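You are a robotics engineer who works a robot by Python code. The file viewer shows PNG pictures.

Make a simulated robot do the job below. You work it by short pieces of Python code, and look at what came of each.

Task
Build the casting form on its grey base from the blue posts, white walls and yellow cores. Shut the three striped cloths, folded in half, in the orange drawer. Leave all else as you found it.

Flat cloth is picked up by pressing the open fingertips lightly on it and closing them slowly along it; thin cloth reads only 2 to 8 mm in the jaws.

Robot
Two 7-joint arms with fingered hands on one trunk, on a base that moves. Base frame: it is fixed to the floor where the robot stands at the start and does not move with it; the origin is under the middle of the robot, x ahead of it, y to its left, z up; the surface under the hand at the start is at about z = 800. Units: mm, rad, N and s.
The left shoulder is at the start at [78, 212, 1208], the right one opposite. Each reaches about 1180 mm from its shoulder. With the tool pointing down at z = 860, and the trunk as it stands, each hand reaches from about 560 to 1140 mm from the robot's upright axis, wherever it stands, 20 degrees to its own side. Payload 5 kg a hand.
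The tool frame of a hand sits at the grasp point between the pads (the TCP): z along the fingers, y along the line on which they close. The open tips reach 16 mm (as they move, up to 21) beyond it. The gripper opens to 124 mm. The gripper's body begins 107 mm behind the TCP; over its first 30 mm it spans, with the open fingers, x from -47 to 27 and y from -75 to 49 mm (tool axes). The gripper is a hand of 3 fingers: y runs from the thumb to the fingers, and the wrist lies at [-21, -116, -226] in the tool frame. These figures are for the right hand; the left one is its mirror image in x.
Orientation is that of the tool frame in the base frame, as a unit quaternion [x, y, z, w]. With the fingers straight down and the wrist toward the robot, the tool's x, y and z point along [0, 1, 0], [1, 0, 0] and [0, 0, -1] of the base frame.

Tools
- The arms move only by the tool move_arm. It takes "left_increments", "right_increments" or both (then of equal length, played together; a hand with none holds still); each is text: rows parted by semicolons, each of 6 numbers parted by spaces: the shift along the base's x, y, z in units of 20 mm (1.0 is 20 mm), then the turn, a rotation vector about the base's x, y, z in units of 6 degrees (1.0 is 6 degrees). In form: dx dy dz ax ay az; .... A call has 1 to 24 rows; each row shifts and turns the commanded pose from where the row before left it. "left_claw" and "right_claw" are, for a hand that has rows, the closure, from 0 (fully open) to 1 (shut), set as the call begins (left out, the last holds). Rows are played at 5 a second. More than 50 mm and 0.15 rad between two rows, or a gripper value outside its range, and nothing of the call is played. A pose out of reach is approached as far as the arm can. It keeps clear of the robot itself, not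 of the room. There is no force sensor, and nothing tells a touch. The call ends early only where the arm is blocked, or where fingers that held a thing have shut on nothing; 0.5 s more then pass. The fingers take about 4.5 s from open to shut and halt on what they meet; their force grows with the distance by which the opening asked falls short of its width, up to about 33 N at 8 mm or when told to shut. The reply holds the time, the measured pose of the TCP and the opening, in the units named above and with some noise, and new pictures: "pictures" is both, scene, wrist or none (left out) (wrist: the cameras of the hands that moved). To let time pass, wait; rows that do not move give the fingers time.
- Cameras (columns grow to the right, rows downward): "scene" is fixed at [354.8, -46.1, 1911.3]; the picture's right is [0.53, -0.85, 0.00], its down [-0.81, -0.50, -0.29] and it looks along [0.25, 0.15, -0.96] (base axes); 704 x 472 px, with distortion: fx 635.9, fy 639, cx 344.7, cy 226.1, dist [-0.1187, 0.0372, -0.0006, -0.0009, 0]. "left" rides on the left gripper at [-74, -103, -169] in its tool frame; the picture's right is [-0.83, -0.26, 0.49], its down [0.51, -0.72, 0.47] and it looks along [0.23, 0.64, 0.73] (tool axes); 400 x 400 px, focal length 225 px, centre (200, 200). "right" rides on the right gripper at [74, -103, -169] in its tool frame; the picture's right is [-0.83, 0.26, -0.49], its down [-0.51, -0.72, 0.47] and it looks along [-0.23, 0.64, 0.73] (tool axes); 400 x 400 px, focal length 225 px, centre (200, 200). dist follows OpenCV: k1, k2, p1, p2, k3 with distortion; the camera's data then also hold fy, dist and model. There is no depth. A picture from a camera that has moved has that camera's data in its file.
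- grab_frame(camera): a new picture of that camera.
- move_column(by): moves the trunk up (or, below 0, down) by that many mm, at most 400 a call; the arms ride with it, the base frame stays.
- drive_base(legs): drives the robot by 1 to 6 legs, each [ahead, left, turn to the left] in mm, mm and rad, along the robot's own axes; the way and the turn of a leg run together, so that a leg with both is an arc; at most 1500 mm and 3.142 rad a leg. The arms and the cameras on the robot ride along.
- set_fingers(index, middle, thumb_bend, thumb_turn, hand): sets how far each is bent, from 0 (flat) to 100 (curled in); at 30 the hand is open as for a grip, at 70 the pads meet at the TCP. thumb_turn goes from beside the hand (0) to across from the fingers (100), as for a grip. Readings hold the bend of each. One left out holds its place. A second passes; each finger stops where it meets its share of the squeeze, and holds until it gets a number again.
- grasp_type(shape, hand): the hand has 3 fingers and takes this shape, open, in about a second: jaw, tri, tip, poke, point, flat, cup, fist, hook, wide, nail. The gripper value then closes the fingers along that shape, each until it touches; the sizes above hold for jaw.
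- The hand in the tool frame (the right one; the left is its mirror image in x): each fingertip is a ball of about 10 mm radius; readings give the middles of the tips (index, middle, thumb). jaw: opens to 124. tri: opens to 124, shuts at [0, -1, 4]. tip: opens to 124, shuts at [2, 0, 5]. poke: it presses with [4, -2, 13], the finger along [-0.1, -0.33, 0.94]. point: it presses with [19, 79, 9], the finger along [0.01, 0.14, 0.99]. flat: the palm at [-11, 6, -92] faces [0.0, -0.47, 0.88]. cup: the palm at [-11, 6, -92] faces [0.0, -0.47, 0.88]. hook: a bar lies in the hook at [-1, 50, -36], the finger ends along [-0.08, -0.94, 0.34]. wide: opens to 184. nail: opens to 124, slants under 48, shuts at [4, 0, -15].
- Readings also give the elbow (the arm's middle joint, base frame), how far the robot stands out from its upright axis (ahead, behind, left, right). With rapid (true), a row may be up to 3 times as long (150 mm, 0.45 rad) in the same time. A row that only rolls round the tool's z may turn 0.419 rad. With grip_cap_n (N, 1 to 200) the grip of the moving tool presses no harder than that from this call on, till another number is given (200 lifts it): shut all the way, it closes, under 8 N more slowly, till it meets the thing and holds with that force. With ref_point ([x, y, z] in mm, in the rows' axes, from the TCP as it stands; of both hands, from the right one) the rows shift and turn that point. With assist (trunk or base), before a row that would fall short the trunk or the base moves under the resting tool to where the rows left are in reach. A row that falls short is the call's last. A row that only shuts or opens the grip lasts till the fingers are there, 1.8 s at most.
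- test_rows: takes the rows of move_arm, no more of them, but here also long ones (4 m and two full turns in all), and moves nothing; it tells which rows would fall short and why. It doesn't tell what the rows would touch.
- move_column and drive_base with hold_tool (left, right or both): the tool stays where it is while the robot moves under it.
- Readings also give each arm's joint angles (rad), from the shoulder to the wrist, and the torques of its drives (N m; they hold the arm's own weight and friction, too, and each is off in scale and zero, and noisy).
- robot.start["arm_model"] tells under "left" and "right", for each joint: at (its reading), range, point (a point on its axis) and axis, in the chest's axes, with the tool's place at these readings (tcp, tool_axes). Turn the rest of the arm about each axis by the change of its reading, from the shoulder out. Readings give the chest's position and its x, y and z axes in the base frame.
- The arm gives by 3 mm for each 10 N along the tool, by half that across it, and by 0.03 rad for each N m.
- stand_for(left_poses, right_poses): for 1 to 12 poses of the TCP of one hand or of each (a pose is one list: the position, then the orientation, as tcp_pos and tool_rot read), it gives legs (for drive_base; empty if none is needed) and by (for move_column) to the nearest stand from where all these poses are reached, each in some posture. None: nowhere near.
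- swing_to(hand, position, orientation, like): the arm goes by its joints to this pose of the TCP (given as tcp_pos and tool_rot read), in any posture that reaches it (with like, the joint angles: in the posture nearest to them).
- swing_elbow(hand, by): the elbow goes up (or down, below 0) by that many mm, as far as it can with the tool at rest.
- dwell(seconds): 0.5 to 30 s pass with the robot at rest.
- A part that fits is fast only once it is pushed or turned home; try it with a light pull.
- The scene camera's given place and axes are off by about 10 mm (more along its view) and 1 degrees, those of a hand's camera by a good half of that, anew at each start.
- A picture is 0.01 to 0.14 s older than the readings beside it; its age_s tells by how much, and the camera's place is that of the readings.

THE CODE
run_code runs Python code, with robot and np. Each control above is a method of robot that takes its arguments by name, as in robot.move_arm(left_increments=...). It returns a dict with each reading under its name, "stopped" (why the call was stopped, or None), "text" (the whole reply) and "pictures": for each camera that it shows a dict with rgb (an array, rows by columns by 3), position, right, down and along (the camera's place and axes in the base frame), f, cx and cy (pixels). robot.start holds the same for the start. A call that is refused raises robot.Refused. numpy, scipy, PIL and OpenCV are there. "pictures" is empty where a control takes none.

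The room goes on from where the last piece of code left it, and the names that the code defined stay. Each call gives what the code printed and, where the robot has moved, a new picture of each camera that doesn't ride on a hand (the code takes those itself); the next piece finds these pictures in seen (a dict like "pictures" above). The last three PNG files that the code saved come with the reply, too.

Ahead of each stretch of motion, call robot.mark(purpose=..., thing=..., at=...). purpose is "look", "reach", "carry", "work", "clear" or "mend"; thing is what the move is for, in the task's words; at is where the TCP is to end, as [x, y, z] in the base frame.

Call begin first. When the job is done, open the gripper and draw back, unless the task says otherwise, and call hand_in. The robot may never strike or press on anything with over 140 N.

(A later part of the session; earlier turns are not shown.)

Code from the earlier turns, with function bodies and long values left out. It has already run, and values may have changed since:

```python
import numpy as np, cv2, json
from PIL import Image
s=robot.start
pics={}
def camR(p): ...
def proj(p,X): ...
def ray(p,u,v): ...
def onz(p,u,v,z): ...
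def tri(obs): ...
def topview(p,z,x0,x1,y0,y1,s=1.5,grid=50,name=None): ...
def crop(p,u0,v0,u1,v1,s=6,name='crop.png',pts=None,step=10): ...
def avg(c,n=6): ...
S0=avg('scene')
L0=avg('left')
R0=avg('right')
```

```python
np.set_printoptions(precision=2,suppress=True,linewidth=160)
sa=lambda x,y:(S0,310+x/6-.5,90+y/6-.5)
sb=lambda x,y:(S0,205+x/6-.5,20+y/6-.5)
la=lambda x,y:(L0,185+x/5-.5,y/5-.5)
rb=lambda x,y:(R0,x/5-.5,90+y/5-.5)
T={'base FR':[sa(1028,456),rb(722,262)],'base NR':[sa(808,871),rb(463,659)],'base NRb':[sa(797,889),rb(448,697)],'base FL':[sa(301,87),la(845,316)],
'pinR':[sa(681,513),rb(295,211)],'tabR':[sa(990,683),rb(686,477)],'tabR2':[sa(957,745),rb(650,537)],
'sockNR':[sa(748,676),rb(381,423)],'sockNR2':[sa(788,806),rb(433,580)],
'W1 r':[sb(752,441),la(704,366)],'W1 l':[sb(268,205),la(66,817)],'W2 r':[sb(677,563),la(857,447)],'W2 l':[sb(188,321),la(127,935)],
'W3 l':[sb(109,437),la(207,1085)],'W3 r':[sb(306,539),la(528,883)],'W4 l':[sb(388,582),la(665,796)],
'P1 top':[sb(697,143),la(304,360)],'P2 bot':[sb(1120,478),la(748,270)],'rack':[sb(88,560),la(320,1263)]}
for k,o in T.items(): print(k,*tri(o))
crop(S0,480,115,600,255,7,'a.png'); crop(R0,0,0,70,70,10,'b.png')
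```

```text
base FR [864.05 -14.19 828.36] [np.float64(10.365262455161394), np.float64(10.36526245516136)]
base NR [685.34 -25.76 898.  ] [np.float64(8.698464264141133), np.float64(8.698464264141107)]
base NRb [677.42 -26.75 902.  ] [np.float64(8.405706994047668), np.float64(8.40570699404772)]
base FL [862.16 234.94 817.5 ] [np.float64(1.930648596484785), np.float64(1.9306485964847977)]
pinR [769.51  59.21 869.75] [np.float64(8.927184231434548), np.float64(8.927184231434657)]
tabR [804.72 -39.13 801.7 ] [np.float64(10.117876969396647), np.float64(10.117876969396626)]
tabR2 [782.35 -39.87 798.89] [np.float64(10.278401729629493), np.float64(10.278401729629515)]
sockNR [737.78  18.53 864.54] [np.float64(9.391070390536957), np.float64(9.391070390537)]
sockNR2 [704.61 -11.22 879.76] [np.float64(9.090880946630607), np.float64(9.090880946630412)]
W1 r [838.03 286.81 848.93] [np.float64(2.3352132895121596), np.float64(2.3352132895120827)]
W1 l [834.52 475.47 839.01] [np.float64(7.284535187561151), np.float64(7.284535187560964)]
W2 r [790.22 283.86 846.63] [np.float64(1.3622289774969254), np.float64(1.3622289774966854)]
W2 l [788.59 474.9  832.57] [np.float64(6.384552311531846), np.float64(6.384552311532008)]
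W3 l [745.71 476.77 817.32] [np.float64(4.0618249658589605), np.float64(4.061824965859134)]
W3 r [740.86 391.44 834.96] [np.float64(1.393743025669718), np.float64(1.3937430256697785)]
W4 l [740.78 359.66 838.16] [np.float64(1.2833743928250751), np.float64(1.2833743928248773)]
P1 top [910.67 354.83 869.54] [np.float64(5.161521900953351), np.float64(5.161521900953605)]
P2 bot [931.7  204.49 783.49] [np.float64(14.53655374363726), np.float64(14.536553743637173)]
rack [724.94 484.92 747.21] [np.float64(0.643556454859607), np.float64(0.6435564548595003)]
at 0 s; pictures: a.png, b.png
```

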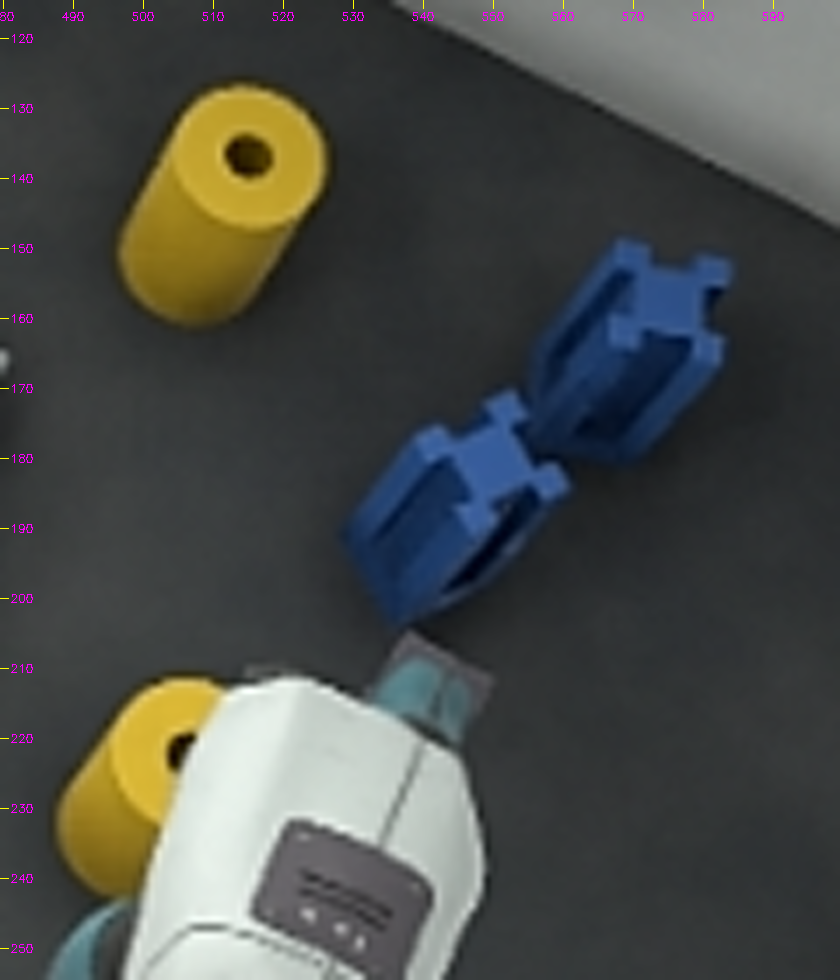

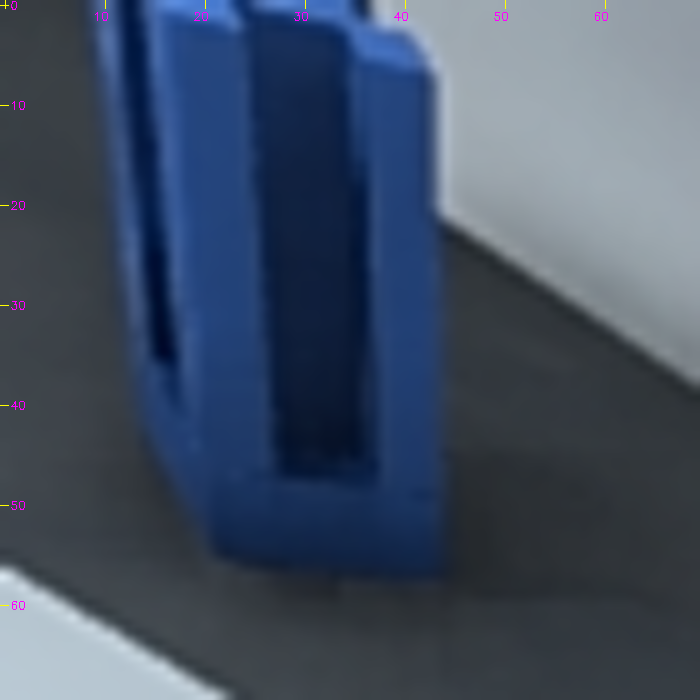

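```python
src=r'''
import numpy as np, cv2
from scipy.spatial.transform import Rotation as Rot
from scipy.ndimage import map_coordinates, gaussian_filter
P={};PRI={};VIEWS={};OBJ={};PTOBS=[];EDG={};EXTRA={}
def par(n,v,s=None,mean=None):
    P[n]=float(v); PRI[n]=(float(v if mean is None else mean),s)
def vec(Q,n,k='xyz'): return np.array([Q[n+'.'+c] for c in k])
def rv(w):
    t=np.sqrt(w@w)
    if t<1e-12: return np.eye(3)
    k=w/t;K=np.array([[0,-k[2],k[1]],[k[2],0,-k[0]],[-k[1],k[0],0]]);return np.eye(3)+np.sin(t)*K+(1-np.cos(t))*K@K
def Rz(a): c,s=np.cos(a),np.sin(a); return np.array([[c,-s,0],[s,c,0],[0,0,1.]])
D=np.pi/180
def par6(n,sp,sr):
    for c in 'xyz': par(n+'.'+c,0,sp)
    for c in 'abc': par(n+'.'+c,0,sr)
def _camR(p):
    R=np.array([p['right'],p['down'],p['along']],float);U,_,V=np.linalg.svd(R); return U@V
def add_view(name,p,cam,arm=None,mask=None,objs=None,w=1.0):
    VIEWS[name]=dict(p=p,cam=cam,arm=arm,R=_camR(p),c=np.array(p['position'],float),mask=mask,objs=objs or [],w=w)
ARM={}
def add_arm(name,pos,R,sp=1.5,sr=0.25,grp=None):
    ARM[name]=dict(pos=np.array(pos,float),R=np.array(R,float),grp=grp); par6(name,sp,sr)
def armerr(Q,a):
    t=vec(Q,a); w=vec(Q,a,'abc'); g=ARM[a]['grp']
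    if g: t=t+vec(Q,g); w=w+vec(Q,g,'abc')
    return t,rv(w*D)
def armpose(Q,a):
    t,E=armerr(Q,a); return ARM[a]['pos']+t,E@ARM[a]['R']
def campose(Q,vn):
    v=VIEWS[vn]; R=v['R']; c=v['c']; m='cam_'+v['cam']
    c=c+R.T@vec(Q,m); R=rv(vec(Q,m,'abc')*D)@R
    if v['arm']:
        t,E=armerr(Q,v['arm']); o=ARM[v['arm']]['pos']; c=o+t+E@(c-o); R=R@E.T
    return c,R
def project(Q,vn,X,cp=None):
    p=VIEWS[vn]['p']; c,R=cp or campose(Q,vn); q=(X-c)@R.T
    x=q[...,0]/q[...,2]; y=q[...,1]/q[...,2]
    if p.get('dist') is not None:
        k1,k2,p1,p2,k3=p['dist']; r2=x*x+y*y; f=1+k1*r2+k2*r2*r2
        x,y=x*f+2*p1*x*y+p2*(r2+2*x*x), y*f+p1*(r2+2*y*y)+2*p2*x*y
    return np.stack([p['f']*x+p['cx']-.5,p.get('fy',p['f'])*y+p['cy']-.5],-1)
def fixed(vn,Q=None):
    c,R=campose(Q or P,vn); p=dict(VIEWS[vn]['p']); p.update(position=c,right=R[0],down=R[1],along=R[2],cx=p['cx']-.5,cy=p['cy']-.5); return p
def segs(L):
    A=np.array([l[0] for l in L],float);B=np.array([l[1] for l in L],float);n=np.array([l[2] for l in L])
    i=np.repeat(np.arange(len(L)),n); t=np.concatenate([_ts(k) for k in n])[:,None]
    return A[i]+(B[i]-A[i])*t,(B-A)[i]
_T={}
def _ts(k):
    if k not in _T: _T[k]=(np.arange(k)+1.)/(k+1)
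    return _T[k]
def rect(x0,x1,y0,y1,z,nx,ny): return [((x0,y0,z),(x1,y0,z),nx),((x0,y1,z),(x1,y1,z),nx),((x0,y0,z),(x0,y1,z),ny),((x1,y0,z),(x1,y1,z),ny)]
def circ(c,r,z,n):
    a=np.arange(n)*2*np.pi/n
    return np.stack([c[0]+r*np.cos(a),c[1]+r*np.sin(a),np.full(n,z)],1),np.stack([-np.sin(a),np.cos(a),0*a],1)
def silh(c,r,z0,z1,n,cl):
    d=cl[:2]-np.array(c[:2]); a=np.arctan2(d[1],d[0]); b=np.arccos(min(1,r/np.hypot(*d)))
    return segs([((c[0]+r*np.cos(t),c[1]+r*np.sin(t),z0),(c[0]+r*np.cos(t),c[1]+r*np.sin(t),z1),n) for t in(a+b,a-b)])
def cat(*L): return np.concatenate([l[0] for l in L]),np.concatenate([l[1] for l in L])
# shapes: return points,tangents ; solids
def sh_base(Q,cl,solid=False):
    W,L,H,sx,sy,h=[Q[k] for k in('BW','BL','BH','SX','SY','SH')]
    if solid: return [('b',(-W,-L,0),(W,L,H))]+[('c',(Q[f'pin{i}.x'],Q[f'pin{i}.y']),Q['PR'],H,H+Q['PH']) for i in(1,2)]
    E=rect(-W,W,-L,L,H,24,36)
    for a in(-1,1):
        for b in(-1,1): E+=rect(a*sx-h,a*sx+h,b*sy-h,b*sy+h,H,7,7)+[((a*W,b*L,0),(a*W,b*L,H),3)]
    E+=rect(-W,W,-L,L,0,8,12)
    return segs(E)
def sh_pin(Q,cl,solid=False):
    if solid: return []
    return cat(circ((0,0),Q['PRT'],Q['PH'],12),silh((0,0),Q['PR'],0,Q['PH']-3,4,cl))
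def sh_post(Q,cl,solid=False):
    a,g,k,H,F=[Q[n] for n in('PA','PG','PK','POH','PF')]
    if solid: return [('b',(-a,-a,0),(a,a,F)),('b',(-k,-k,0),(k,k,H))]+[('b',(min(s*g,s*a),min(t*g,t*a),0),(max(s*g,s*a),max(t*g,t*a),H)) for s in(-1,1) for t in(-1,1)]
    E=rect(-a,a,-a,a,0,6,6)
    for s in(-1,1):
        for t in(-1,1):
            E+=[((s*a,t*a,0),(s*a,t*a,H),14),((s*a,t*g,F),(s*a,t*g,H),8),((s*g,t*a,F),(s*g,t*a,H),8)]
            E+=[((s*a,t*a,H),(s*a,t*g,H),1),((s*a,t*a,H),(s*g,t*a,H),1),((s*a,t*g,H),(s*k,t*g,H),1),((s*g,t*a,H),(s*g,t*k,H),1)]
        E+=[((s*k,-g,H),(s*k,g,H),2),((-g,s*k,H),(g,s*k,H),2),((s*a,-g,F),(s*a,g,F),2),((-g,s*a,F),(g,s*a,F),2)]
    return segs(E)
def sh_core(Q,cl,solid=False):
    r,H=Q['CR'],Q['CH']
    if solid: return [('c',(0,0),r,0,H)]
    return cat(circ((0,0),r,H,28),circ((0,0),r,0,28),circ((0,0),Q['CI'],H,12),silh((0,0),r,0,H,12,cl))
def _wall(Q,l,n,solid):
    t,H=Q['WT'],Q['WH']
    if solid: return [('b',(-t,-l,0),(t,l,H))]
    return segs(rect(-t,t,-l,l,H,2,n)+rect(-t,t,-l,l,0,2,n)+[((a*t,b*l,0),(a*t,b*l,H),8) for a in(-1,1) for b in(-1,1)])
def sh_long(Q,cl,solid=False): return _wall(Q,Q['WL'],24,solid)
def sh_short(Q,cl,solid=False): return _wall(Q,Q['WS'],12,solid)
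def add_obj(n,shape,pose): OBJ[n]=dict(shape=shape,pose=pose)
def standing(n,z=lambda Q:Q['tz']):
    return lambda Q,vn=None:(np.array([Q[n+'.x'],Q[n+'.y'],z(Q)]),Rz(Q.get(n+'.psi',0)*D))
def objpts(Q,vn,on,c):
    o,R=OBJ[on]['pose'](Q,vn); X,T=OBJ[on]['shape'](Q,(c-o)@R); return o+X@R.T,T@R.T
def blocked(Q,vn,X,c,ons,eps=0.25):
    hid=np.zeros(len(X),bool)
    for on in ons:
        o,R=OBJ[on]['pose'](Q,vn); A=(X-o)@R; cl=(c-o)@R; d=cl-A; d[np.abs(d)<1e-9]=1e-9
        for s in OBJ[on]['shape'](Q,cl,True):
            if s[0]=='b':
                t0=(np.array(s[1])+eps-A)/d;t1=(np.array(s[2])-eps-A)/d
                lo=np.minimum(t0,t1).max(1);hi=np.maximum(t0,t1).min(1)
            else:
                a=A[:,:2]-np.array(s[1]); aa=(d[:,:2]**2).sum(1); b=(a*d[:,:2]).sum(1); cc=(a*a).sum(1)-(s[2]-eps)**2
                di=b*b-aa*cc; sq=np.sqrt(np.maximum(di,0)); z0=(s[3]+eps-A[:,2])/d[:,2]; z1=(s[4]-eps-A[:,2])/d[:,2]
                lo=np.maximum((-b-sq)/aa,np.minimum(z0,z1)); hi=np.where(di>0,np.minimum((-b+sq)/aa,np.maximum(z0,z1)),-1)
            hid|=(hi>np.maximum(lo,0))&(lo<1)
    return hid
def associate(vn,rng=2.0,only=None,thr=5):
    v=VIEWS[vn]; cp=campose(P,vn); c=cp[0]
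    if 'lin' not in v: v['lin']=gaussian_filter(v['p']['rgb'].astype(float),(0.5,0.5,0))
    im=v['lin']; H,W=im.shape[:2]
    for on in (only or v['objs']):
        X,T=objpts(P,vn,on,c); T=T/np.linalg.norm(T,axis=1)[:,None]
        uv=project(P,vn,X,cp); t=project(P,vn,X+T*.5,cp)-uv; t/=np.linalg.norm(t,axis=1)[:,None]+1e-9; n=np.stack([-t[:,1],t[:,0]],1)
        ok=~blocked(P,vn,X,c,v['objs']+v.get('occ',[]))&(uv[:,0]>3)&(uv[:,0]<W-4)&(uv[:,1]>3)&(uv[:,1]<H-4)&((X-c)@cp[1][2]>20)
        if v['mask'] is not None:
            ii=np.clip(uv.round().astype(int),0,[W-1,H-1]); ok&=~v['mask'][ii[:,1],ii[:,0]]
        if 'keep' in OBJ[on]: ok&=OBJ[on]['keep'](X,vn)
        s=np.arange(-rng-.5,rng+.51,.125); prof=0
        for dt in(-.7,0,.7):
            q=uv[:,None]+s[None,:,None]*n[:,None]+dt*t[:,None]
            prof=prof+np.stack([map_coordinates(im[...,k],[q[...,1],q[...,0]],order=3,mode='nearest',prefilter=False) for k in range(3)],-1)/3
        g=np.linalg.norm(prof[:,8:]-prof[:,:-8],axis=-1)/1.73; ss=s[4:-4]
        pk=np.zeros_like(g,bool); pk[:,1:-1]=(g[:,1:-1]>=g[:,:-2])&(g[:,1:-1]>g[:,2:])
        sc=np.where(pk,g*np.exp(-.5*(ss/rng)**2),0); j=sc.argmax(1); r=np.arange(len(X)); ok&=sc[r,j]>0; j=np.clip(j,1,len(ss)-2)
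        a,b,cc=g[r,j-1],g[r,j],g[r,j+1]; off=ss[j]+.125*np.clip(.5*(a-cc)/(a-2*b+cc-1e-9),-1,1); ok&=b>thr
        i=np.where(ok)[0]; EDG[vn,on]=dict(i=i,uv=(uv+off[:,None]*n)[i],n=n[i],w=np.clip(b[i]/15,0.3,1)*v['w']/0.35)
class Track(dict):
    def __init__(s,d): super().__init__(d); s.used=set()
    def __getitem__(s,k): s.used.add(k); return super().__getitem__(k)
    def get(s,k,d=None): s.used.add(k); return super().get(k,d)
def blocks(views):
    B=[]
    for (vn,on),e in EDG.items():
        if vn in views and len(e['i']) and on in VIEWS[vn]['objs']:
            def f(Q,vn=vn,on=on,e=e):
                cp=campose(Q,vn); X=objpts(Q,vn,on,cp[0])[0][e['i']]
                return ((project(Q,vn,X,cp)-e['uv'])*e['n']).sum(1)*e['w']
            B.append((f,True,(vn,on)))
    for vn,fn,uv,sg in PTOBS:
        if vn in views: B.append((lambda Q,vn=vn,fn=fn,uv=uv,sg=sg:(project(Q,vn,fn(Q))-uv)/sg,True,(vn,'pt')))
    for k,f in EXTRA.items(): B.append((f,False,k))
    return B
COV={}
def solve(views=None,free=None,it=6):
    views=views or list(VIEWS); B=blocks(views); deps=[]
    for f,_,_ in B:
        t=Track(P); f(t); deps.append([k for k in t.used if k in P and PRI[k][1]!=0 and(free is None or any(k==a or k.startswith(a+'.') for a in free))])
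    names=sorted(set(sum(deps,[]))); ix={k:i for i,k in enumerate(names)}; N=len(names)
    for _ in range(it):
        A=np.zeros((N,N));b=np.zeros(N)
        for (f,rob,_),dp in zip(B,deps):
            if not dp: continue
            r=np.atleast_1d(f(P)); J=np.empty((len(r),len(dp)))
            for j,k in enumerate(dp):
                o=P[k];P[k]=o+1e-3;J[:,j]=(f(P)-r)/1e-3;P[k]=o
            w=1/(1+(r/1.5)**2) if rob else np.ones(len(r)); I=[ix[k] for k in dp]
            A[np.ix_(I,I)]+=J.T@(J*w[:,None]); b[I]-=J.T@(r*w)
        for k,i in ix.items():
            m,s=PRI[k]; s=s or 200.; A[i,i]+=1/s**2; b[i]-=(P[k]-m)/s**2
        d=np.linalg.solve(A,b)
        for k,i in ix.items(): P[k]+=d[i]
        if np.abs(d).max()<.01: break
    C=np.linalg.inv(A); COV.update(C=C,ix=ix); return {k:np.sqrt(C[i,i]) for k,i in ix.items()}
def show(sd,pre=None):
    print('; '.join(f'{k} {P[k]:.2f}({sd[k]:.2f})' for k in sd if pre is None or any(k.startswith(a) for a in pre)))
def resid(views=None):
    for f,rob,k in blocks(views or list(VIEWS)):
        if rob and k[1]!='pt':
            r=f(P)/EDG[k]['w']; print(k,len(r),f'{np.median(np.abs(r)):.2f}',end=' | ')
    print()
def overlay(vn,box=None,s=4,name='ov.png',objs=None):
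    from PIL import Image
    v=VIEWS[vn]; im=v['p']['rgb']; u0,v0,u1,v1=box or (0,0,im.shape[1],im.shape[0])
    c=cv2.resize(im[v0:v1,u0:u1],None,fx=s,fy=s,interpolation=cv2.INTER_CUBIC); cp=campose(P,vn)
    for on in objs or v['objs']:
        X,_=objpts(P,vn,on,cp[0]); vis=~blocked(P,vn,X,cp[0],v['objs']+v.get('occ',[]))&((X-cp[0])@cp[1][2]>20); uv=project(P,vn,X,cp); used=set(EDG.get((vn,on),{'i':[]})['i'])
        for i in np.where(vis)[0]:
            if np.abs(uv[i]).max()<2000: cv2.circle(c,(int(((uv[i,0]-u0+.5)*s-.5)*16),int(((uv[i,1]-v0+.5)*s-.5)*16)),22,(255,0,0) if i in used else (255,0,255),-1,cv2.LINE_AA,4)
    if name: Image.fromarray(c).save(name)
    return c
def polymask(polys,shape=(400,400)):
    m=np.zeros(shape,np.uint8)
    for p in polys: cv2.fillPoly(m,[np.array(p,np.int32)],1)
    return m>0
'''
open('fitlib.py','w').write(src); exec(src)
par6('cam_scene',10,1.0); par6('cam_left',4,.5); par6('cam_right',4,.5); par6('gL',2,.3); par6('gR',2,.3)
st=robot.start
add_arm('aL0',st['left_tcp_pos'],Rot.from_quat(st['left_tool_rot']).as_matrix(),grp='gL')
add_arm('aR0',st['right_tcp_pos'],Rot.from_quat(st['right_tool_rot']).as_matrix(),grp='gR')
par('tz',800,3)
for k,v,s_ in [('BW',76,10),('BL',128,10),('BH',20,5),('SX',46,5),('SY',98,5),('SH',16,2),('PR',5.5,2),('PRT',4,2),('PH',15,5),('pin1.x',0,10),('pin1.y',45,10),('pin2.x',0,10),('pin2.y',-45,10),
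  ('PA',15,2),('PG',7,2),('PK',9,2),('POH',75,15),('PF',14,5),('CR',19,3),('CH',70,15),('CI',6,2),('WT',6,2),('WH',50,15),('WL',88,10),('WS',37,5),('rackz',8,3)]: par(k,v,s_)
def stand(n,shape,x,y,psi=None,z=None):
    par(n+'.x',x);par(n+'.y',y)
    if psi is not None: par(n+'.psi',psi)
    add_obj(n,shape,standing(n,z) if z else standing(n))
stand('base',sh_base,783,103,2)
stand('P1',sh_post,905,345,-45);stand('P2',sh_post,925,190,45);stand('P3',sh_post,885,-140,-30);stand('P4',sh_post,952,-165,20)
stand('C1',sh_core,932,-52);stand('C2',sh_core,783,-112)
rz=lambda Q:Q['tz']+Q['rackz']
stand('W1',sh_long,828,370,2,rz);stand('W2',sh_long,778,370,2,rz);stand('W3',sh_short,727,420,2,rz);stand('W4',sh_short,727,315,2,rz)
def loc(on,fn):
    def f(Q):
        o,R=OBJ[on]['pose'](Q,None); return o+R@np.array(fn(Q),float)
    return f
for i in(1,2): add_obj(f'pin{i}',sh_pin,lambda Q,vn=None,i=i:(loc('base',lambda Q:(Q[f'pin{i}.x'],Q[f'pin{i}.y'],Q['BH']))(Q),np.eye(3)))
ALL=['base','pin1','pin2','P1','P2','P3','P4','C1','C2','W1','W2','W3','W4']
mS0=polymask([[(503,240),(508,215),(535,203),(552,208),(560,340),(470,340),(480,245)]],(472,704))
mR0=polymask([[(400,130),(262,122),(250,148),(228,158),(203,188),(206,200),(225,225),(160,350),(400,400)]])
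mL0=polymask([[(0,130),(135,112),(165,145),(199,175),(199,200),(245,350),(0,400)]])
add_view('S0',S0,'scene',mask=mS0,objs=list(ALL));add_view('L0',L0,'left','aL0',mL0,['base','P1','P2','W1','W2','W3','W4']);add_view('R0',R0,'right','aR0',mR0,['base','pin2','P2','P3','P4','C1','C2'])
def po(o,on,fn,sg=1.0):
    vn={id(S0):'S0',id(L0):'L0',id(R0):'R0'}[id(o[0])]; PTOBS.append((vn,loc(on,fn),np.array(o[1:]),sg))
sc=lambda x,y:(S0,480+x/7-.5,115+y/7-.5)
rc=lambda x,y:(R0,x/10-.5,y/10-.5)
bc=lambda a,b,top=1:(lambda Q:(a*Q['BW'],b*Q['BL'],Q['BH']*top))
sk=lambda a,b,c,d:(lambda Q:(a*Q['SX']+c*Q['SH'],b*Q['SY']+d*Q['SH'],Q['BH']))
for o,fn in [(sa(301,87),bc(1,1)),(sa(1028,456),bc(1,-1)),(sa(808,871),bc(-1,-1)),(sa(61,479),bc(-1,1)),(sa(797,889),bc(-1,-1,0)),(rb(722,262),bc(1,-1)),(rb(463,659),bc(-1,-1)),(rb(448,697),bc(-1,-1,0)),(la(845,316),bc(1,1)),(la(846,390),bc(1,1,0)),
  (sa(748,676),sk(-1,-1,1,1)),(rb(381,423),sk(-1,-1,1,1)),(sa(788,806),sk(-1,-1,-1,-1)),(rb(433,580),sk(-1,-1,-1,-1)),(sa(880,427),sk(1,-1,1,1)),(rb(564,207),sk(1,-1,1,1)),(sa(320,145),sk(1,1,1,1)),(la(948,295),sk(1,1,1,1)),(sa(215,503),sk(-1,1,-1,-1))]: po(o,'base',fn)
top=lambda k:(lambda Q:(0,0,Q[k]))
po(sa(681,513),'pin2',top('PH'));po(rb(295,211),'pin2',top('PH'));po(sa(421,380),'pin1',top('PH'))
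po(sc(248,156),'C1',top('CH'));po(rb(920,115),'C1',top('CH'));po(sc(190,752),'C2',top('CH'),2);po(rb(947,554),'C2',top('CH'))
po(sc(194,255),'C1',lambda Q:(0,0,0),2);po(rb(848,243),'C1',lambda Q:(0,0,0),2);po(rb(850,655),'C2',lambda Q:(0,0,0),2)
po(sb(697,143),'P1',top('POH'));po(la(304,360),'P1',top('POH'));po(sb(1154,315),'P2',top('POH'));po(sc(490,463),'P3',top('POH'));po(sc(668,300),'P4',top('POH'))
pc=lambda a,b,t=0:(lambda Q:(a*Q['PA'],b*Q['PA'],t*Q['POH']))
po(sb(673,312),'P1',pc(-1,-1) if 0 else pc(-1,-1));P['P1.psi']=-40
po(sb(762,294),'P1',pc(1,-1));po(la(328,603),'P1',pc(-1,1),2)
P['P2.psi']=-40
po(sb(1120,478),'P2',pc(-1,-1));po(sb(1203,452),'P2',pc(1,-1));po(rc(212,556),'P2',pc(-1,-1));po(rc(448,579),'P2',pc(1,-1));po(la(748,270),'P2',pc(-1,1));po(la(866,233),'P2',pc(-1,-1))
P['P3.psi']=30
po(sc(341,537),'P3',pc(-1,1));po(sc(396,625),'P3',pc(-1,-1));po(rb(972,443),'P3',pc(-1,1))
po(sc(632,463),'P4',pc(-1,-1),2); P['P4.psi']=-10
wc=lambda k,a,b:(lambda Q:(a*Q['WT'],b*Q[k],Q['WH']))
for on,k,oo in [('W1','WL',[(sb(752,441),1,-1),(la(704,366),1,-1),(la(738,386),-1,-1),(sb(268,205),1,1),(la(66,817),1,1)]),('W2','WL',[(sb(677,563),1,-1),(la(857,447),1,-1),(la(904,471),-1,-1),(sb(188,321),1,1),(la(127,935),1,1)]),
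   ('W3','WS',[(sb(109,437),1,1),(la(207,1085),1,1),(sb(306,539),1,-1),(la(528,883),1,-1),(la(230,1128),-1,1)]),('W4','WS',[(sb(388,582),1,1),(la(665,796),1,1),(la(708,836),-1,1),(sb(594,682),1,-1)])]:
    for o,a,b in oo: po(o,on,wc(k,a,b))
PT0=list(PTOBS)
PTOBS[:]=[(a,b,c,d*15) for a,b,c,d in PT0]; sd=solve(it=10)
PTOBS[:]=[(a,b,c,d*3) for a,b,c,d in PT0]; sd=solve(it=10)
PTOBS[:]=PT0; sd=solve(it=15); show(sd)
print([ (vn,np.round(project(P,vn,fn(P))-uv,1).tolist()) for vn,fn,uv,sg in PTOBS if np.abs(project(P,vn,fn(P))-uv).max()>1.5])
overlay('S0',(205,20,600,255),3,'a.png');overlay('L0',(185,0,400,260),4,'b.png');overlay('R0',(0,0,260,250),4,'c.png')
```

```text
BH 21.61(1.17); BL 128.57(1.10); BW 76.08(0.92); C1.x 923.17(5.53); C1.y -35.89(4.31); C2.x 772.14(4.72); C2.y -98.70(4.24); CH 62.77(2.53); P1.psi -44.91(4.76); P1.x 894.86(5.06); P1.y 364.99(4.23); P2.psi -36.14(3.00); P2.x 918.02(4.91); P2.y 211.06(4.13); P3.psi -32.01(4.48); P3.x 876.45(5.20); P3.y -127.65(4.57); P4.psi 24.32(13.03); P4.x 940.29(5.86); P4.y -146.72(4.93); PA 14.61(0.45); PH 16.10(3.42); POH 72.95(1.73); SH 15.09(0.43); SX 46.21(0.79); SY 99.07(0.93); W1.psi 3.06(0.75); W1.x 812.53(4.63); W1.y 388.94(4.07); W2.psi 3.02(0.68); W2.x 765.09(4.32); W2.y 386.66(3.98); W3.psi 2.93(1.11); W3.x 714.98(4.15); W3.y 435.83(4.06); W4.psi 3.37(1.67); W4.x 720.67(4.07); W4.y 332.95(3.76); WH 45.90(3.46); WL 89.69(1.05); WS 36.95(0.60); WT 6.01(0.41); aL0.a 0.06(0.24); aL0.b 0.02(0.24); aL0.c 0.01(0.24); aL0.x -0.00(1.47); aL0.y 0.15(1.48); aL0.z -0.37(1.46); aR0.a -0.01(0.24); aR0.b 0.00(0.24); aR0.c -0.02(0.24); aR0.x 0.01(1.47); aR0.y -0.22(1.47); aR0.z -0.45(1.46); base.psi 2.64(0.45); base.x 777.84(4.12); base.y 116.75(3.65); cam_left.a 0.23(0.41); cam_left.b 0.11(0.42); cam_left.c -0.13(0.39); cam_left.x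 0.38(3.49); cam_left.y 1.77(3.41); cam_left.z 2.15(3.25); cam_right.a 0.16(0.41); cam_right.b -0.04(0.40); cam_right.c -0.04(0.39); cam_right.x -0.25(3.43); cam_right.y 2.22(3.35); cam_right.z 2.73(3.23); cam_scene.a 0.08(0.41); cam_scene.b 0.86(0.40); cam_scene.c 0.05(0.39); cam_scene.x -2.21(8.11); cam_scene.y -2.76(7.97); cam_scene.z -4.96(7.77); gL.a 0.08(0.28); gL.b 0.03(0.29); gL.c 0.01(0.28); gL.x -0.00(1.94); gL.y 0.27(1.95); gL.z -0.65(1.90); gR.a -0.01(0.28); gR.b 0.01(0.29); gR.c -0.03(0.28); gR.x 0.02(1.93); gR.y -0.39(1.93); gR.z -0.79(1.90); pin1.x -0.55(2.42); pin1.y 44.77(2.03); pin2.x -0.02(2.39); pin2.y -44.36(1.55); rackz 7.84(2.94); tz 802.74(2.61)
[]
at 0 s; pictures: a.png, b.png, c.png
```

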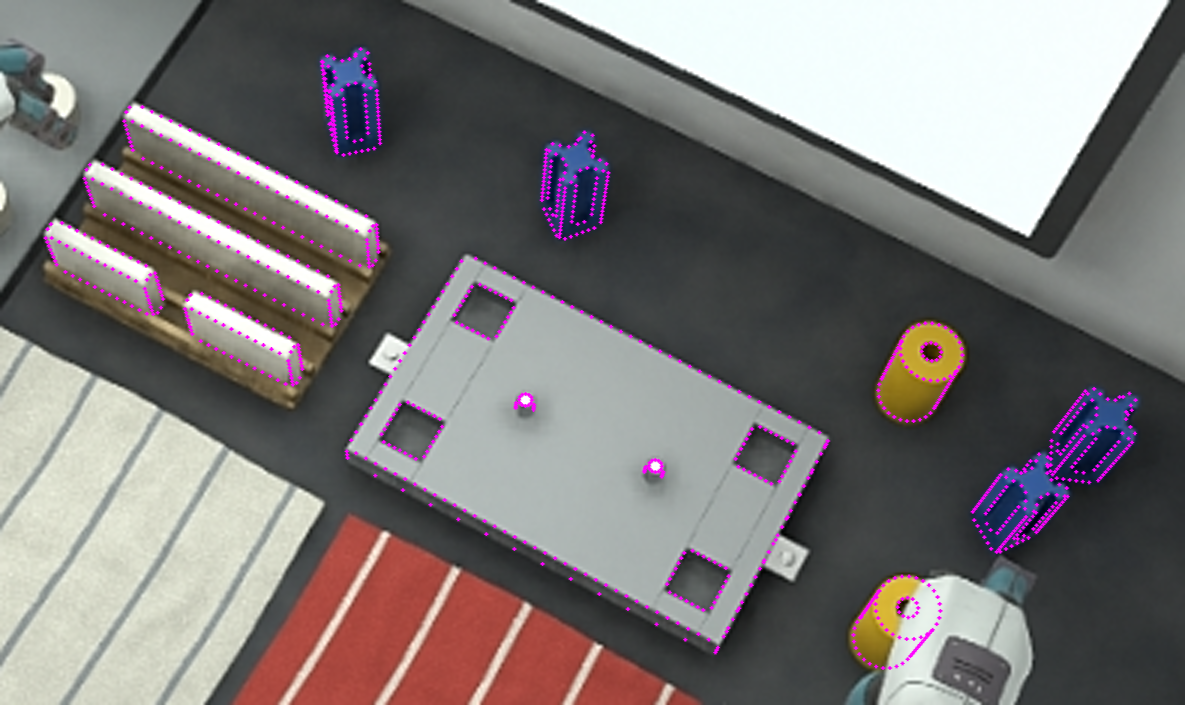

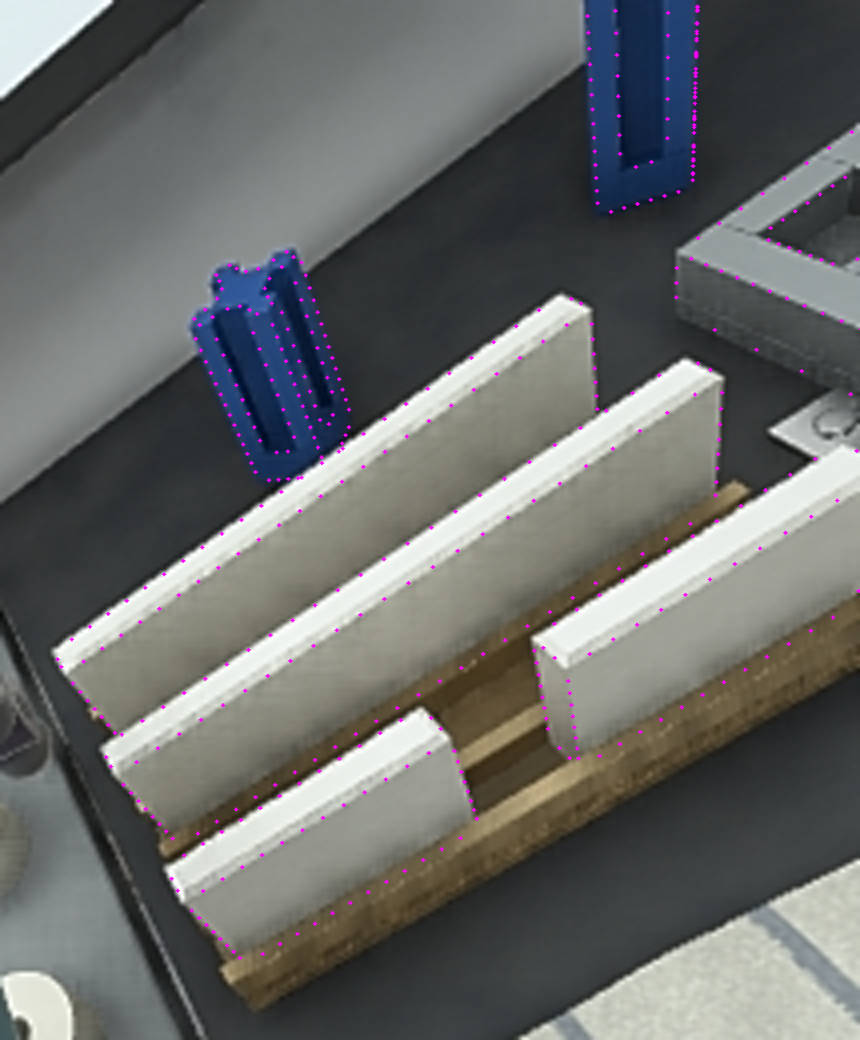

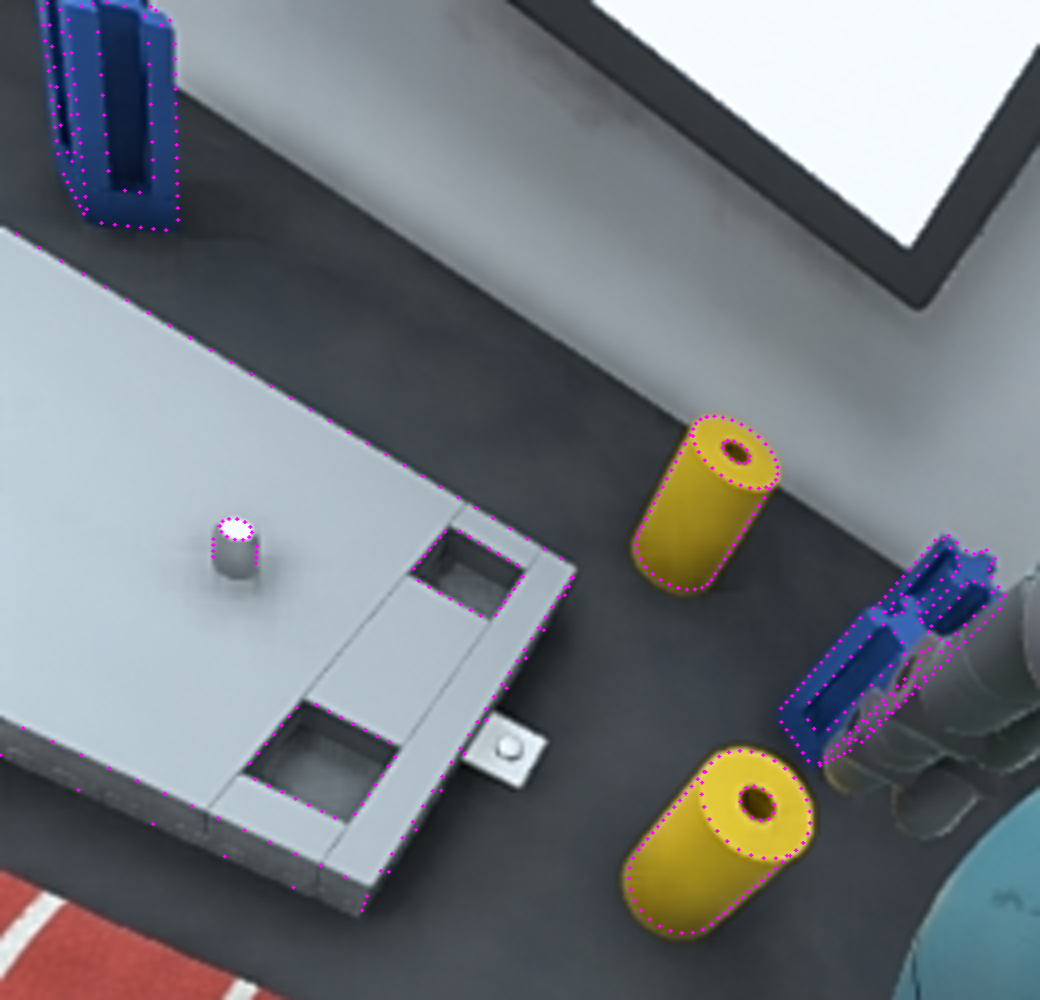

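```python
def wallpose(n):
    def f(Q,vn=None):
        R=Rz(Q[n+'.psi']*D)@rv(np.array([0,Q[n+'.lean']*D,0])); top=np.array([Q[n+'.x'],Q[n+'.y'],Q['tz']+Q['rackz']+Q['WH']]); return top-R@np.array([0,0,Q['WH']]),R
    return f
for n in('W1','W2','W3','W4'):
    par(n+'.lean',0,4); OBJ[n]['pose']=wallpose(n); OBJ[n]['keep']=lambda X,vn:X[:,2]>P['tz']+24
PTOBS[:]=[(a,b,c,d*2) for a,b,c,d in PT0]
for rng in(2,1.5,1.2,1.0):
    for vn in VIEWS: associate(vn,rng)
    sd=solve()
show(sd); resid()
overlay('S0',(205,20,600,255),3,'a.png');overlay('L0',(185,0,400,260),4,'b.png');overlay('R0',(0,0,260,250),4,'c.png')
```

```text
BH 22.47(0.28); BL 128.61(0.92); BW 76.17(0.55); C1.x 923.10(4.33); C1.y -35.59(4.05); C2.x 771.48(3.91); C2.y -98.15(3.89); CH 64.49(0.50); CI 5.85(0.11); CR 19.96(0.15); P1.psi -42.89(0.48); P1.x 894.11(4.18); P1.y 365.32(3.95); P2.psi -35.63(0.41); P2.x 917.90(4.12); P2.y 211.82(3.78); P3.psi -32.59(0.57); P3.x 877.07(4.33); P3.y -127.04(4.21); P4.psi 20.83(0.59); P4.x 940.99(4.64); P4.y -146.86(4.45); PA 14.83(0.11); PF 14.86(0.39); PG 6.35(0.07); PH 16.32(0.65); PK 9.04(0.12); POH 73.76(0.56); PR 6.05(0.11); PRT 3.76(0.10); SH 15.40(0.12); SX 46.49(0.34); SY 98.92(0.71); W1.lean -1.72(0.63); W1.psi 2.84(0.36); W1.x 811.97(3.93); W1.y 388.96(3.82); W2.lean -0.64(0.56); W2.psi 2.83(0.36); W2.x 764.55(3.78); W2.y 386.64(3.72); W3.lean 1.02(0.74); W3.psi 2.91(0.40); W3.x 714.76(3.77); W3.y 435.53(3.81); W4.lean 0.19(0.70); W4.psi 2.77(0.40); W4.x 719.93(3.56); W4.y 332.66(3.51); WH 47.13(2.98); WL 89.41(0.65); WS 37.06(0.28); WT 6.02(0.06); aL0.a 0.07(0.23); aL0.b 0.07(0.23); aL0.c 0.02(0.24); aL0.x 0.06(1.47); aL0.y 0.07(1.47); aL0.z -0.27(1.44); aR0.a -0.03(0.23); aR0.b -0.08(0.23); aR0.c -0.01(0.24); aR0.x -0.09(1.47); aR0.y -0.17(1.47); aR0.z -0.52(1.44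); base.psi 2.86(0.35); base.x 778.06(3.60); base.y 116.94(3.43); cam_left.a 0.37(0.33); cam_left.b 0.09(0.32); cam_left.c -0.18(0.35); cam_left.x 0.40(3.33); cam_left.y 0.84(3.23); cam_left.z 1.83(2.99); cam_right.a -0.10(0.33); cam_right.b -0.22(0.32); cam_right.c -0.05(0.35); cam_right.x -0.99(3.27); cam_right.y 2.83(3.17); cam_right.z 2.59(2.95); cam_scene.a 0.17(0.12); cam_scene.b 0.83(0.14); cam_scene.c 0.14(0.34); cam_scene.x -2.60(4.19); cam_scene.y -5.09(3.79); cam_scene.z -5.52(7.45); gL.a 0.10(0.26); gL.b 0.10(0.26); gL.c 0.03(0.27); gL.x 0.11(1.93); gL.y 0.13(1.93); gL.z -0.48(1.86); gR.a -0.04(0.26); gR.b -0.12(0.26); gR.c -0.01(0.27); gR.x -0.16(1.92); gR.y -0.30(1.92); gR.z -0.93(1.86); pin1.x -0.33(0.39); pin1.y 44.46(0.40); pin2.x -0.37(0.43); pin2.y -44.84(0.39); rackz 7.88(2.94); tz 802.57(2.48)
('S0', 'base') 261 0.05 | ('S0', 'pin1') 20 0.16 | ('S0', 'pin2') 20 0.13 | ('S0', 'P1') 106 0.17 | ('S0', 'P2') 114 0.11 | ('S0', 'P3') 99 0.12 | ('S0', 'P4') 98 0.11 | ('S0', 'C1') 78 0.07 | ('S0', 'C2') 38 0.07 | ('S0', 'W1') 62 0.13 | ('S0', 'W2') 67 0.10 | ('S0', 'W3') 42 0.16 | ('S0', 'W4') 41 0.13 | ('L0', 'base') 37 0.06 | ('L0', 'P1') 101 0.12 | ('L0', 'P2') 71 0.12 | ('L0', 'W1') 61 0.12 | ('L0', 'W2') 61 0.06 | ('L0', 'W3') 37 0.08 | ('L0', 'W4') 34 0.06 | ('R0', 'base') 134 0.09 | ('R0', 'pin2') 20 0.17 | ('R0', 'P2') 78 0.14 | ('R0', 'P3') 50 0.12 | ('R0', 'P4') 39 0.13 | ('R0', 'C1') 79 0.13 | ('R0', 'C2') 77 0.09 |
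at 0 s; pictures: a.png, b.png, c.png
```

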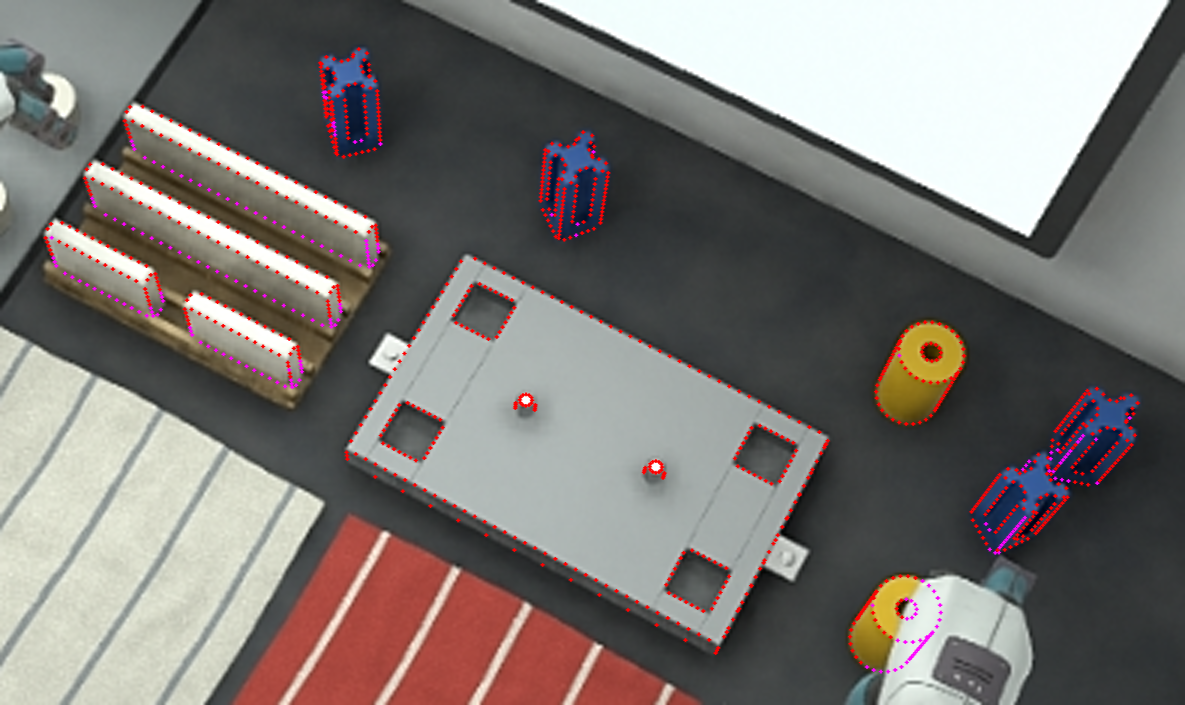

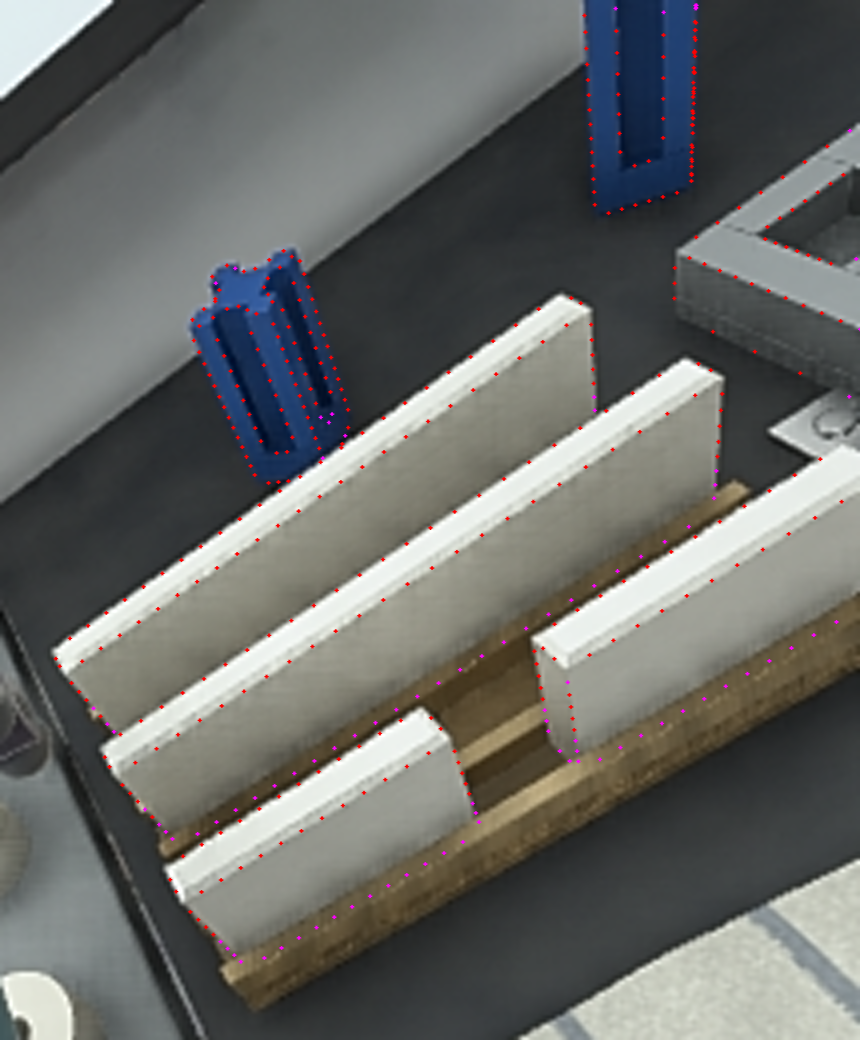

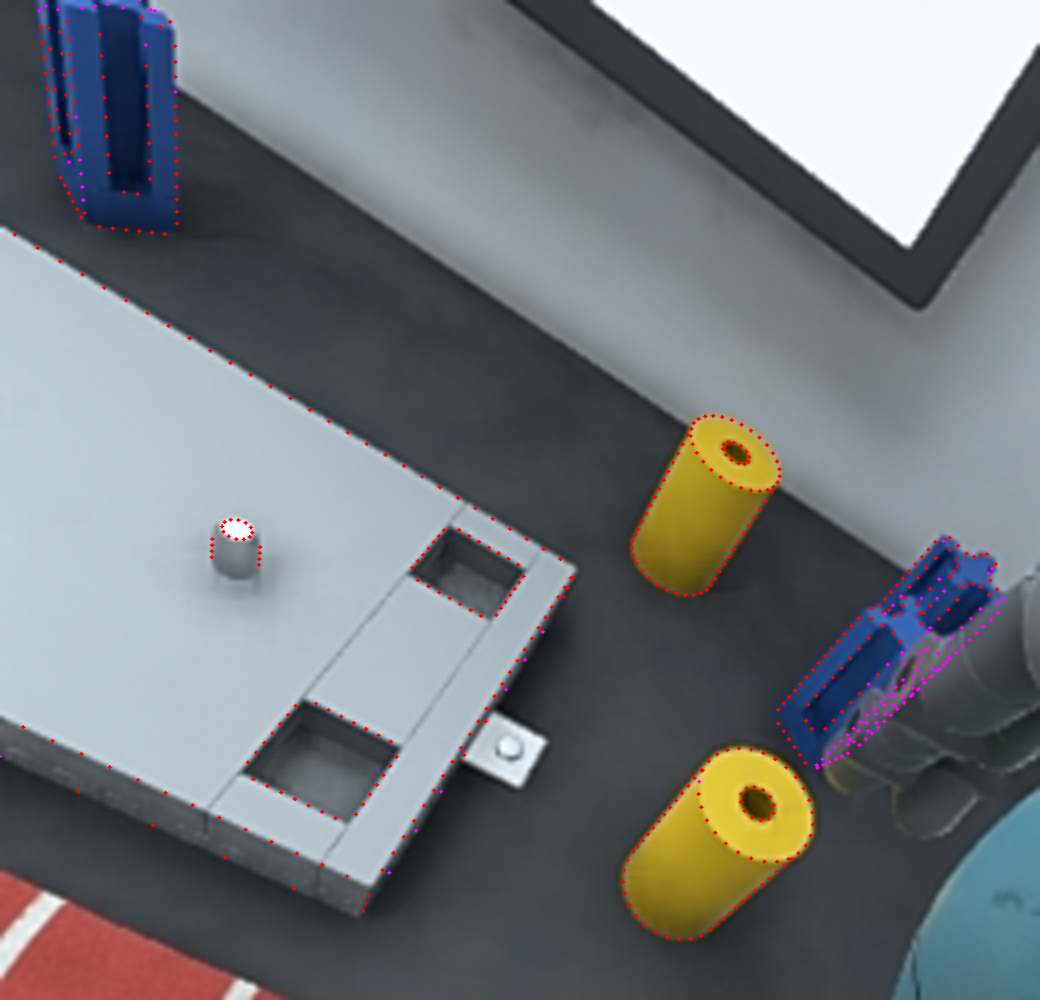

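```python
r=robot.grab_frame(camera='left'); print([k for k in r]); 
rs=[robot.grab_frame(camera='left') for i in range(8)]
if 'left_tcp_pos' in r: print(np.std([q['left_tcp_pos'] for q in rs],0),np.mean([q['left_tcp_pos'] for q in rs],0),np.std([q['left_tool_rot'] for q in rs],0)*1000,np.std([q['left_joint torques'] for q in rs],0))
Sf=fixed('S0');Rf=fixed('R0');Lf=fixed('L0')
print('frame corner',tri([(Sf,555,105),(Rf,229.3,77)]), tri([(Sf,549,99),(Rf,227.3,62)]))
for n,(u,v) in dict(FR=(641,170),NR=(509,461),NL=(124,240),FLish=(290,0)).items(): print(n,onz(Sf,u,v,P['tz']))
topview(Sf,P['tz'],350,1050,-400,650,1.3,50,'top.png')
src2=r'''
def Rdown(yaw): return Rz(yaw*D)@np.array([[0,1,0],[1,0,0],[0,0,-1.]])
def rlog(R): return Rot.from_matrix(R).as_rotvec()
def meas(r,h): return np.array(r[h+'_tcp_pos'],float),Rot.from_quat(r[h+'_tool_rot']).as_matrix()
def dense(start,wps,blend):
    pts=[np.array(start[0],float)];Rs=[start[1]]
    for w in wps:
        pts.append(np.array(w[0],float)); Rs.append(Rs[-1] if len(w)<2 or w[1] is None else w[1])
    def lerp(a,b,t): return a[0]+(b[0]-a[0])*t, rv(rlog(b[1]@a[1].T)*t)@a[1]
    K=list(zip(pts,Rs)); out=[K[0]]
    def line(a,b): return [lerp(a,b,t) for t in np.linspace(0,1,21)[1:]]
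    for i in range(1,len(K)-1):
        l0=np.linalg.norm(pts[i]-pts[i-1])+1e-6;l1=np.linalg.norm(pts[i+1]-pts[i])+1e-6
        a=lerp(K[i],K[i-1],min(.5,blend/l0));b=lerp(K[i],K[i+1],min(.5,blend/l1))
        out+=line(out[-1],a)+[lerp(lerp(a,K[i],t),lerp(K[i],b,t),t) for t in np.linspace(0,1,13)[1:]]
    out+=line(out[-1],K[-1]); return out,lerp
def plan(h,wps,v=35,w=0.12,blend=30,n=None,ease=True):
    out,lerp=dense(CMD[h],wps,blend)
    ds=[max(np.linalg.norm(b[0]-a[0])/v,np.linalg.norm(rlog(b[1]@a[1].T))/w,1e-9) for a,b in zip(out,out[1:])]
    s=np.r_[0,np.cumsum(ds)]
    def prof(n):
        k=np.arange(n); return np.minimum(1,np.minimum((k+1)/2.2,(n-k)/2.6)) if ease else np.ones(n)
    if n is None:
        n=1
        while prof(n).sum()<s[-1]-1e-6: n+=1
    q=np.cumsum(prof(n)); q*=s[-1]/q[-1]; poses=[]
    for x in q:
        i=min(np.searchsorted(s,x),len(s)-1); i=max(i,1); poses.append(lerp(out[i-1],out[i],np.clip((x-s[i-1])/(s[i]-s[i-1]),0,1)))
    return poses
def rows(h,poses):
    a=CMD[h];L=[]
    for b in poses:
        L.append(' '.join(f'{x:.4f}' for x in np.r_[(b[0]-a[0])/20,rlog(b[1]@a[1].T)/D/6])); a=b
    return ';'.join(L)
LAST={}
def report(r,hs):
    for h in hs:
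        p,R=meas(r,h); print(f"t={r['time_s']} {h} pos {p} err {p-CMD[h][0]} rot {rlog(R@CMD[h][1].T)/D} w {r[h+'_grip_width']} elbow {r[h+'_elbow']}\n   q {r[h+'_joint angles']} tq {r[h+'_joint torques']} tips {r[h+'_fingertips']}")
    if r['stopped']: print('STOPPED',r['stopped'])
def play(pl,claw=None,quiet=False,**kw):
    n=max(len(p) for p in pl.values())
    pl={h:list(p)+[p[-1]]*(n-len(p)) for h,p in pl.items()}
    for k in range(0,n,24):
        a={h+'_increments':rows(h,p[k:k+24]) for h,p in pl.items()}
        for h,c in (claw or {}).items(): a[h+'_claw']=float(c)
        r=robot.move_arm(**a,**kw); LAST['r']=r
        for h,p in pl.items(): CMD[h]=p[k:k+24][-1]
        if r['stopped']:
            print(r['text'][:600]); break
    if not quiet or r['stopped']: report(r,list(pl))
    return r
def go(h,wps,claw=None,v=35,w=0.12,blend=30,n=None,hold=0,quiet=False,**kw):
    p=plan(h,wps,v,w,blend,n); p+= [p[-1]]*hold
    return play({h:p},None if claw is None else {h:claw},quiet,**kw)
def test(h,wps,**k):
    p=plan(h,wps,**{'v':60,'w':.2,**k}); r=robot.test_rows(**{h+'_increments':rows(h,p[:24])}); print(r['text'][:700]); return r
def cl(mm): return 1-mm/124
def mark(p,t,at): robot.mark(purpose=p,thing=t,at=[float(round(x,1)) for x in at])
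'''
open('mot.py','w').write(src2); exec(src2)
CMD={h:meas(robot.start,h) for h in('left','right')}
test('left',[((740,450,930),Rdown(-8)),((918,212,925),Rdown(-35.6)),((918,212,858),)])
test('right',[((740,-115,940),Rdown(-8)),((941,-147,925),Rdown(-69)),((941,-147,858),)])
```

```text
['stopped', 'text', 'taken', 'pictures']
frame corner (array([980.16, -67.57, 932.14]), [np.float64(0.3823433426120172), np.float64(0.3823433426120261)]) (array([973.75, -52.74, 949.62]), [np.float64(0.8669114835417419), np.float64(0.866911483541732)])
FR [1029.38 -275.58  802.57]
NR [ 431.89 -304.85  802.57]
NL [393.61 480.92 802.57]
FLish [987.7  506.36 802.57]
every row is in reach
left fingertips at the last pose, as now bent (base frame): [[970.0, 163.0, 854.0], [985.0, 184.0, 853.0], [859.0, 254.0, 856.0]]
every row is in reach
right fingertips at the last pose, as now bent (base frame): [[975.0, -210.0, 854.0], [952.0, -220.0, 853.0], [915.0, -80.0, 856.0]]
at 0 s; pictures: scene, top.png
```

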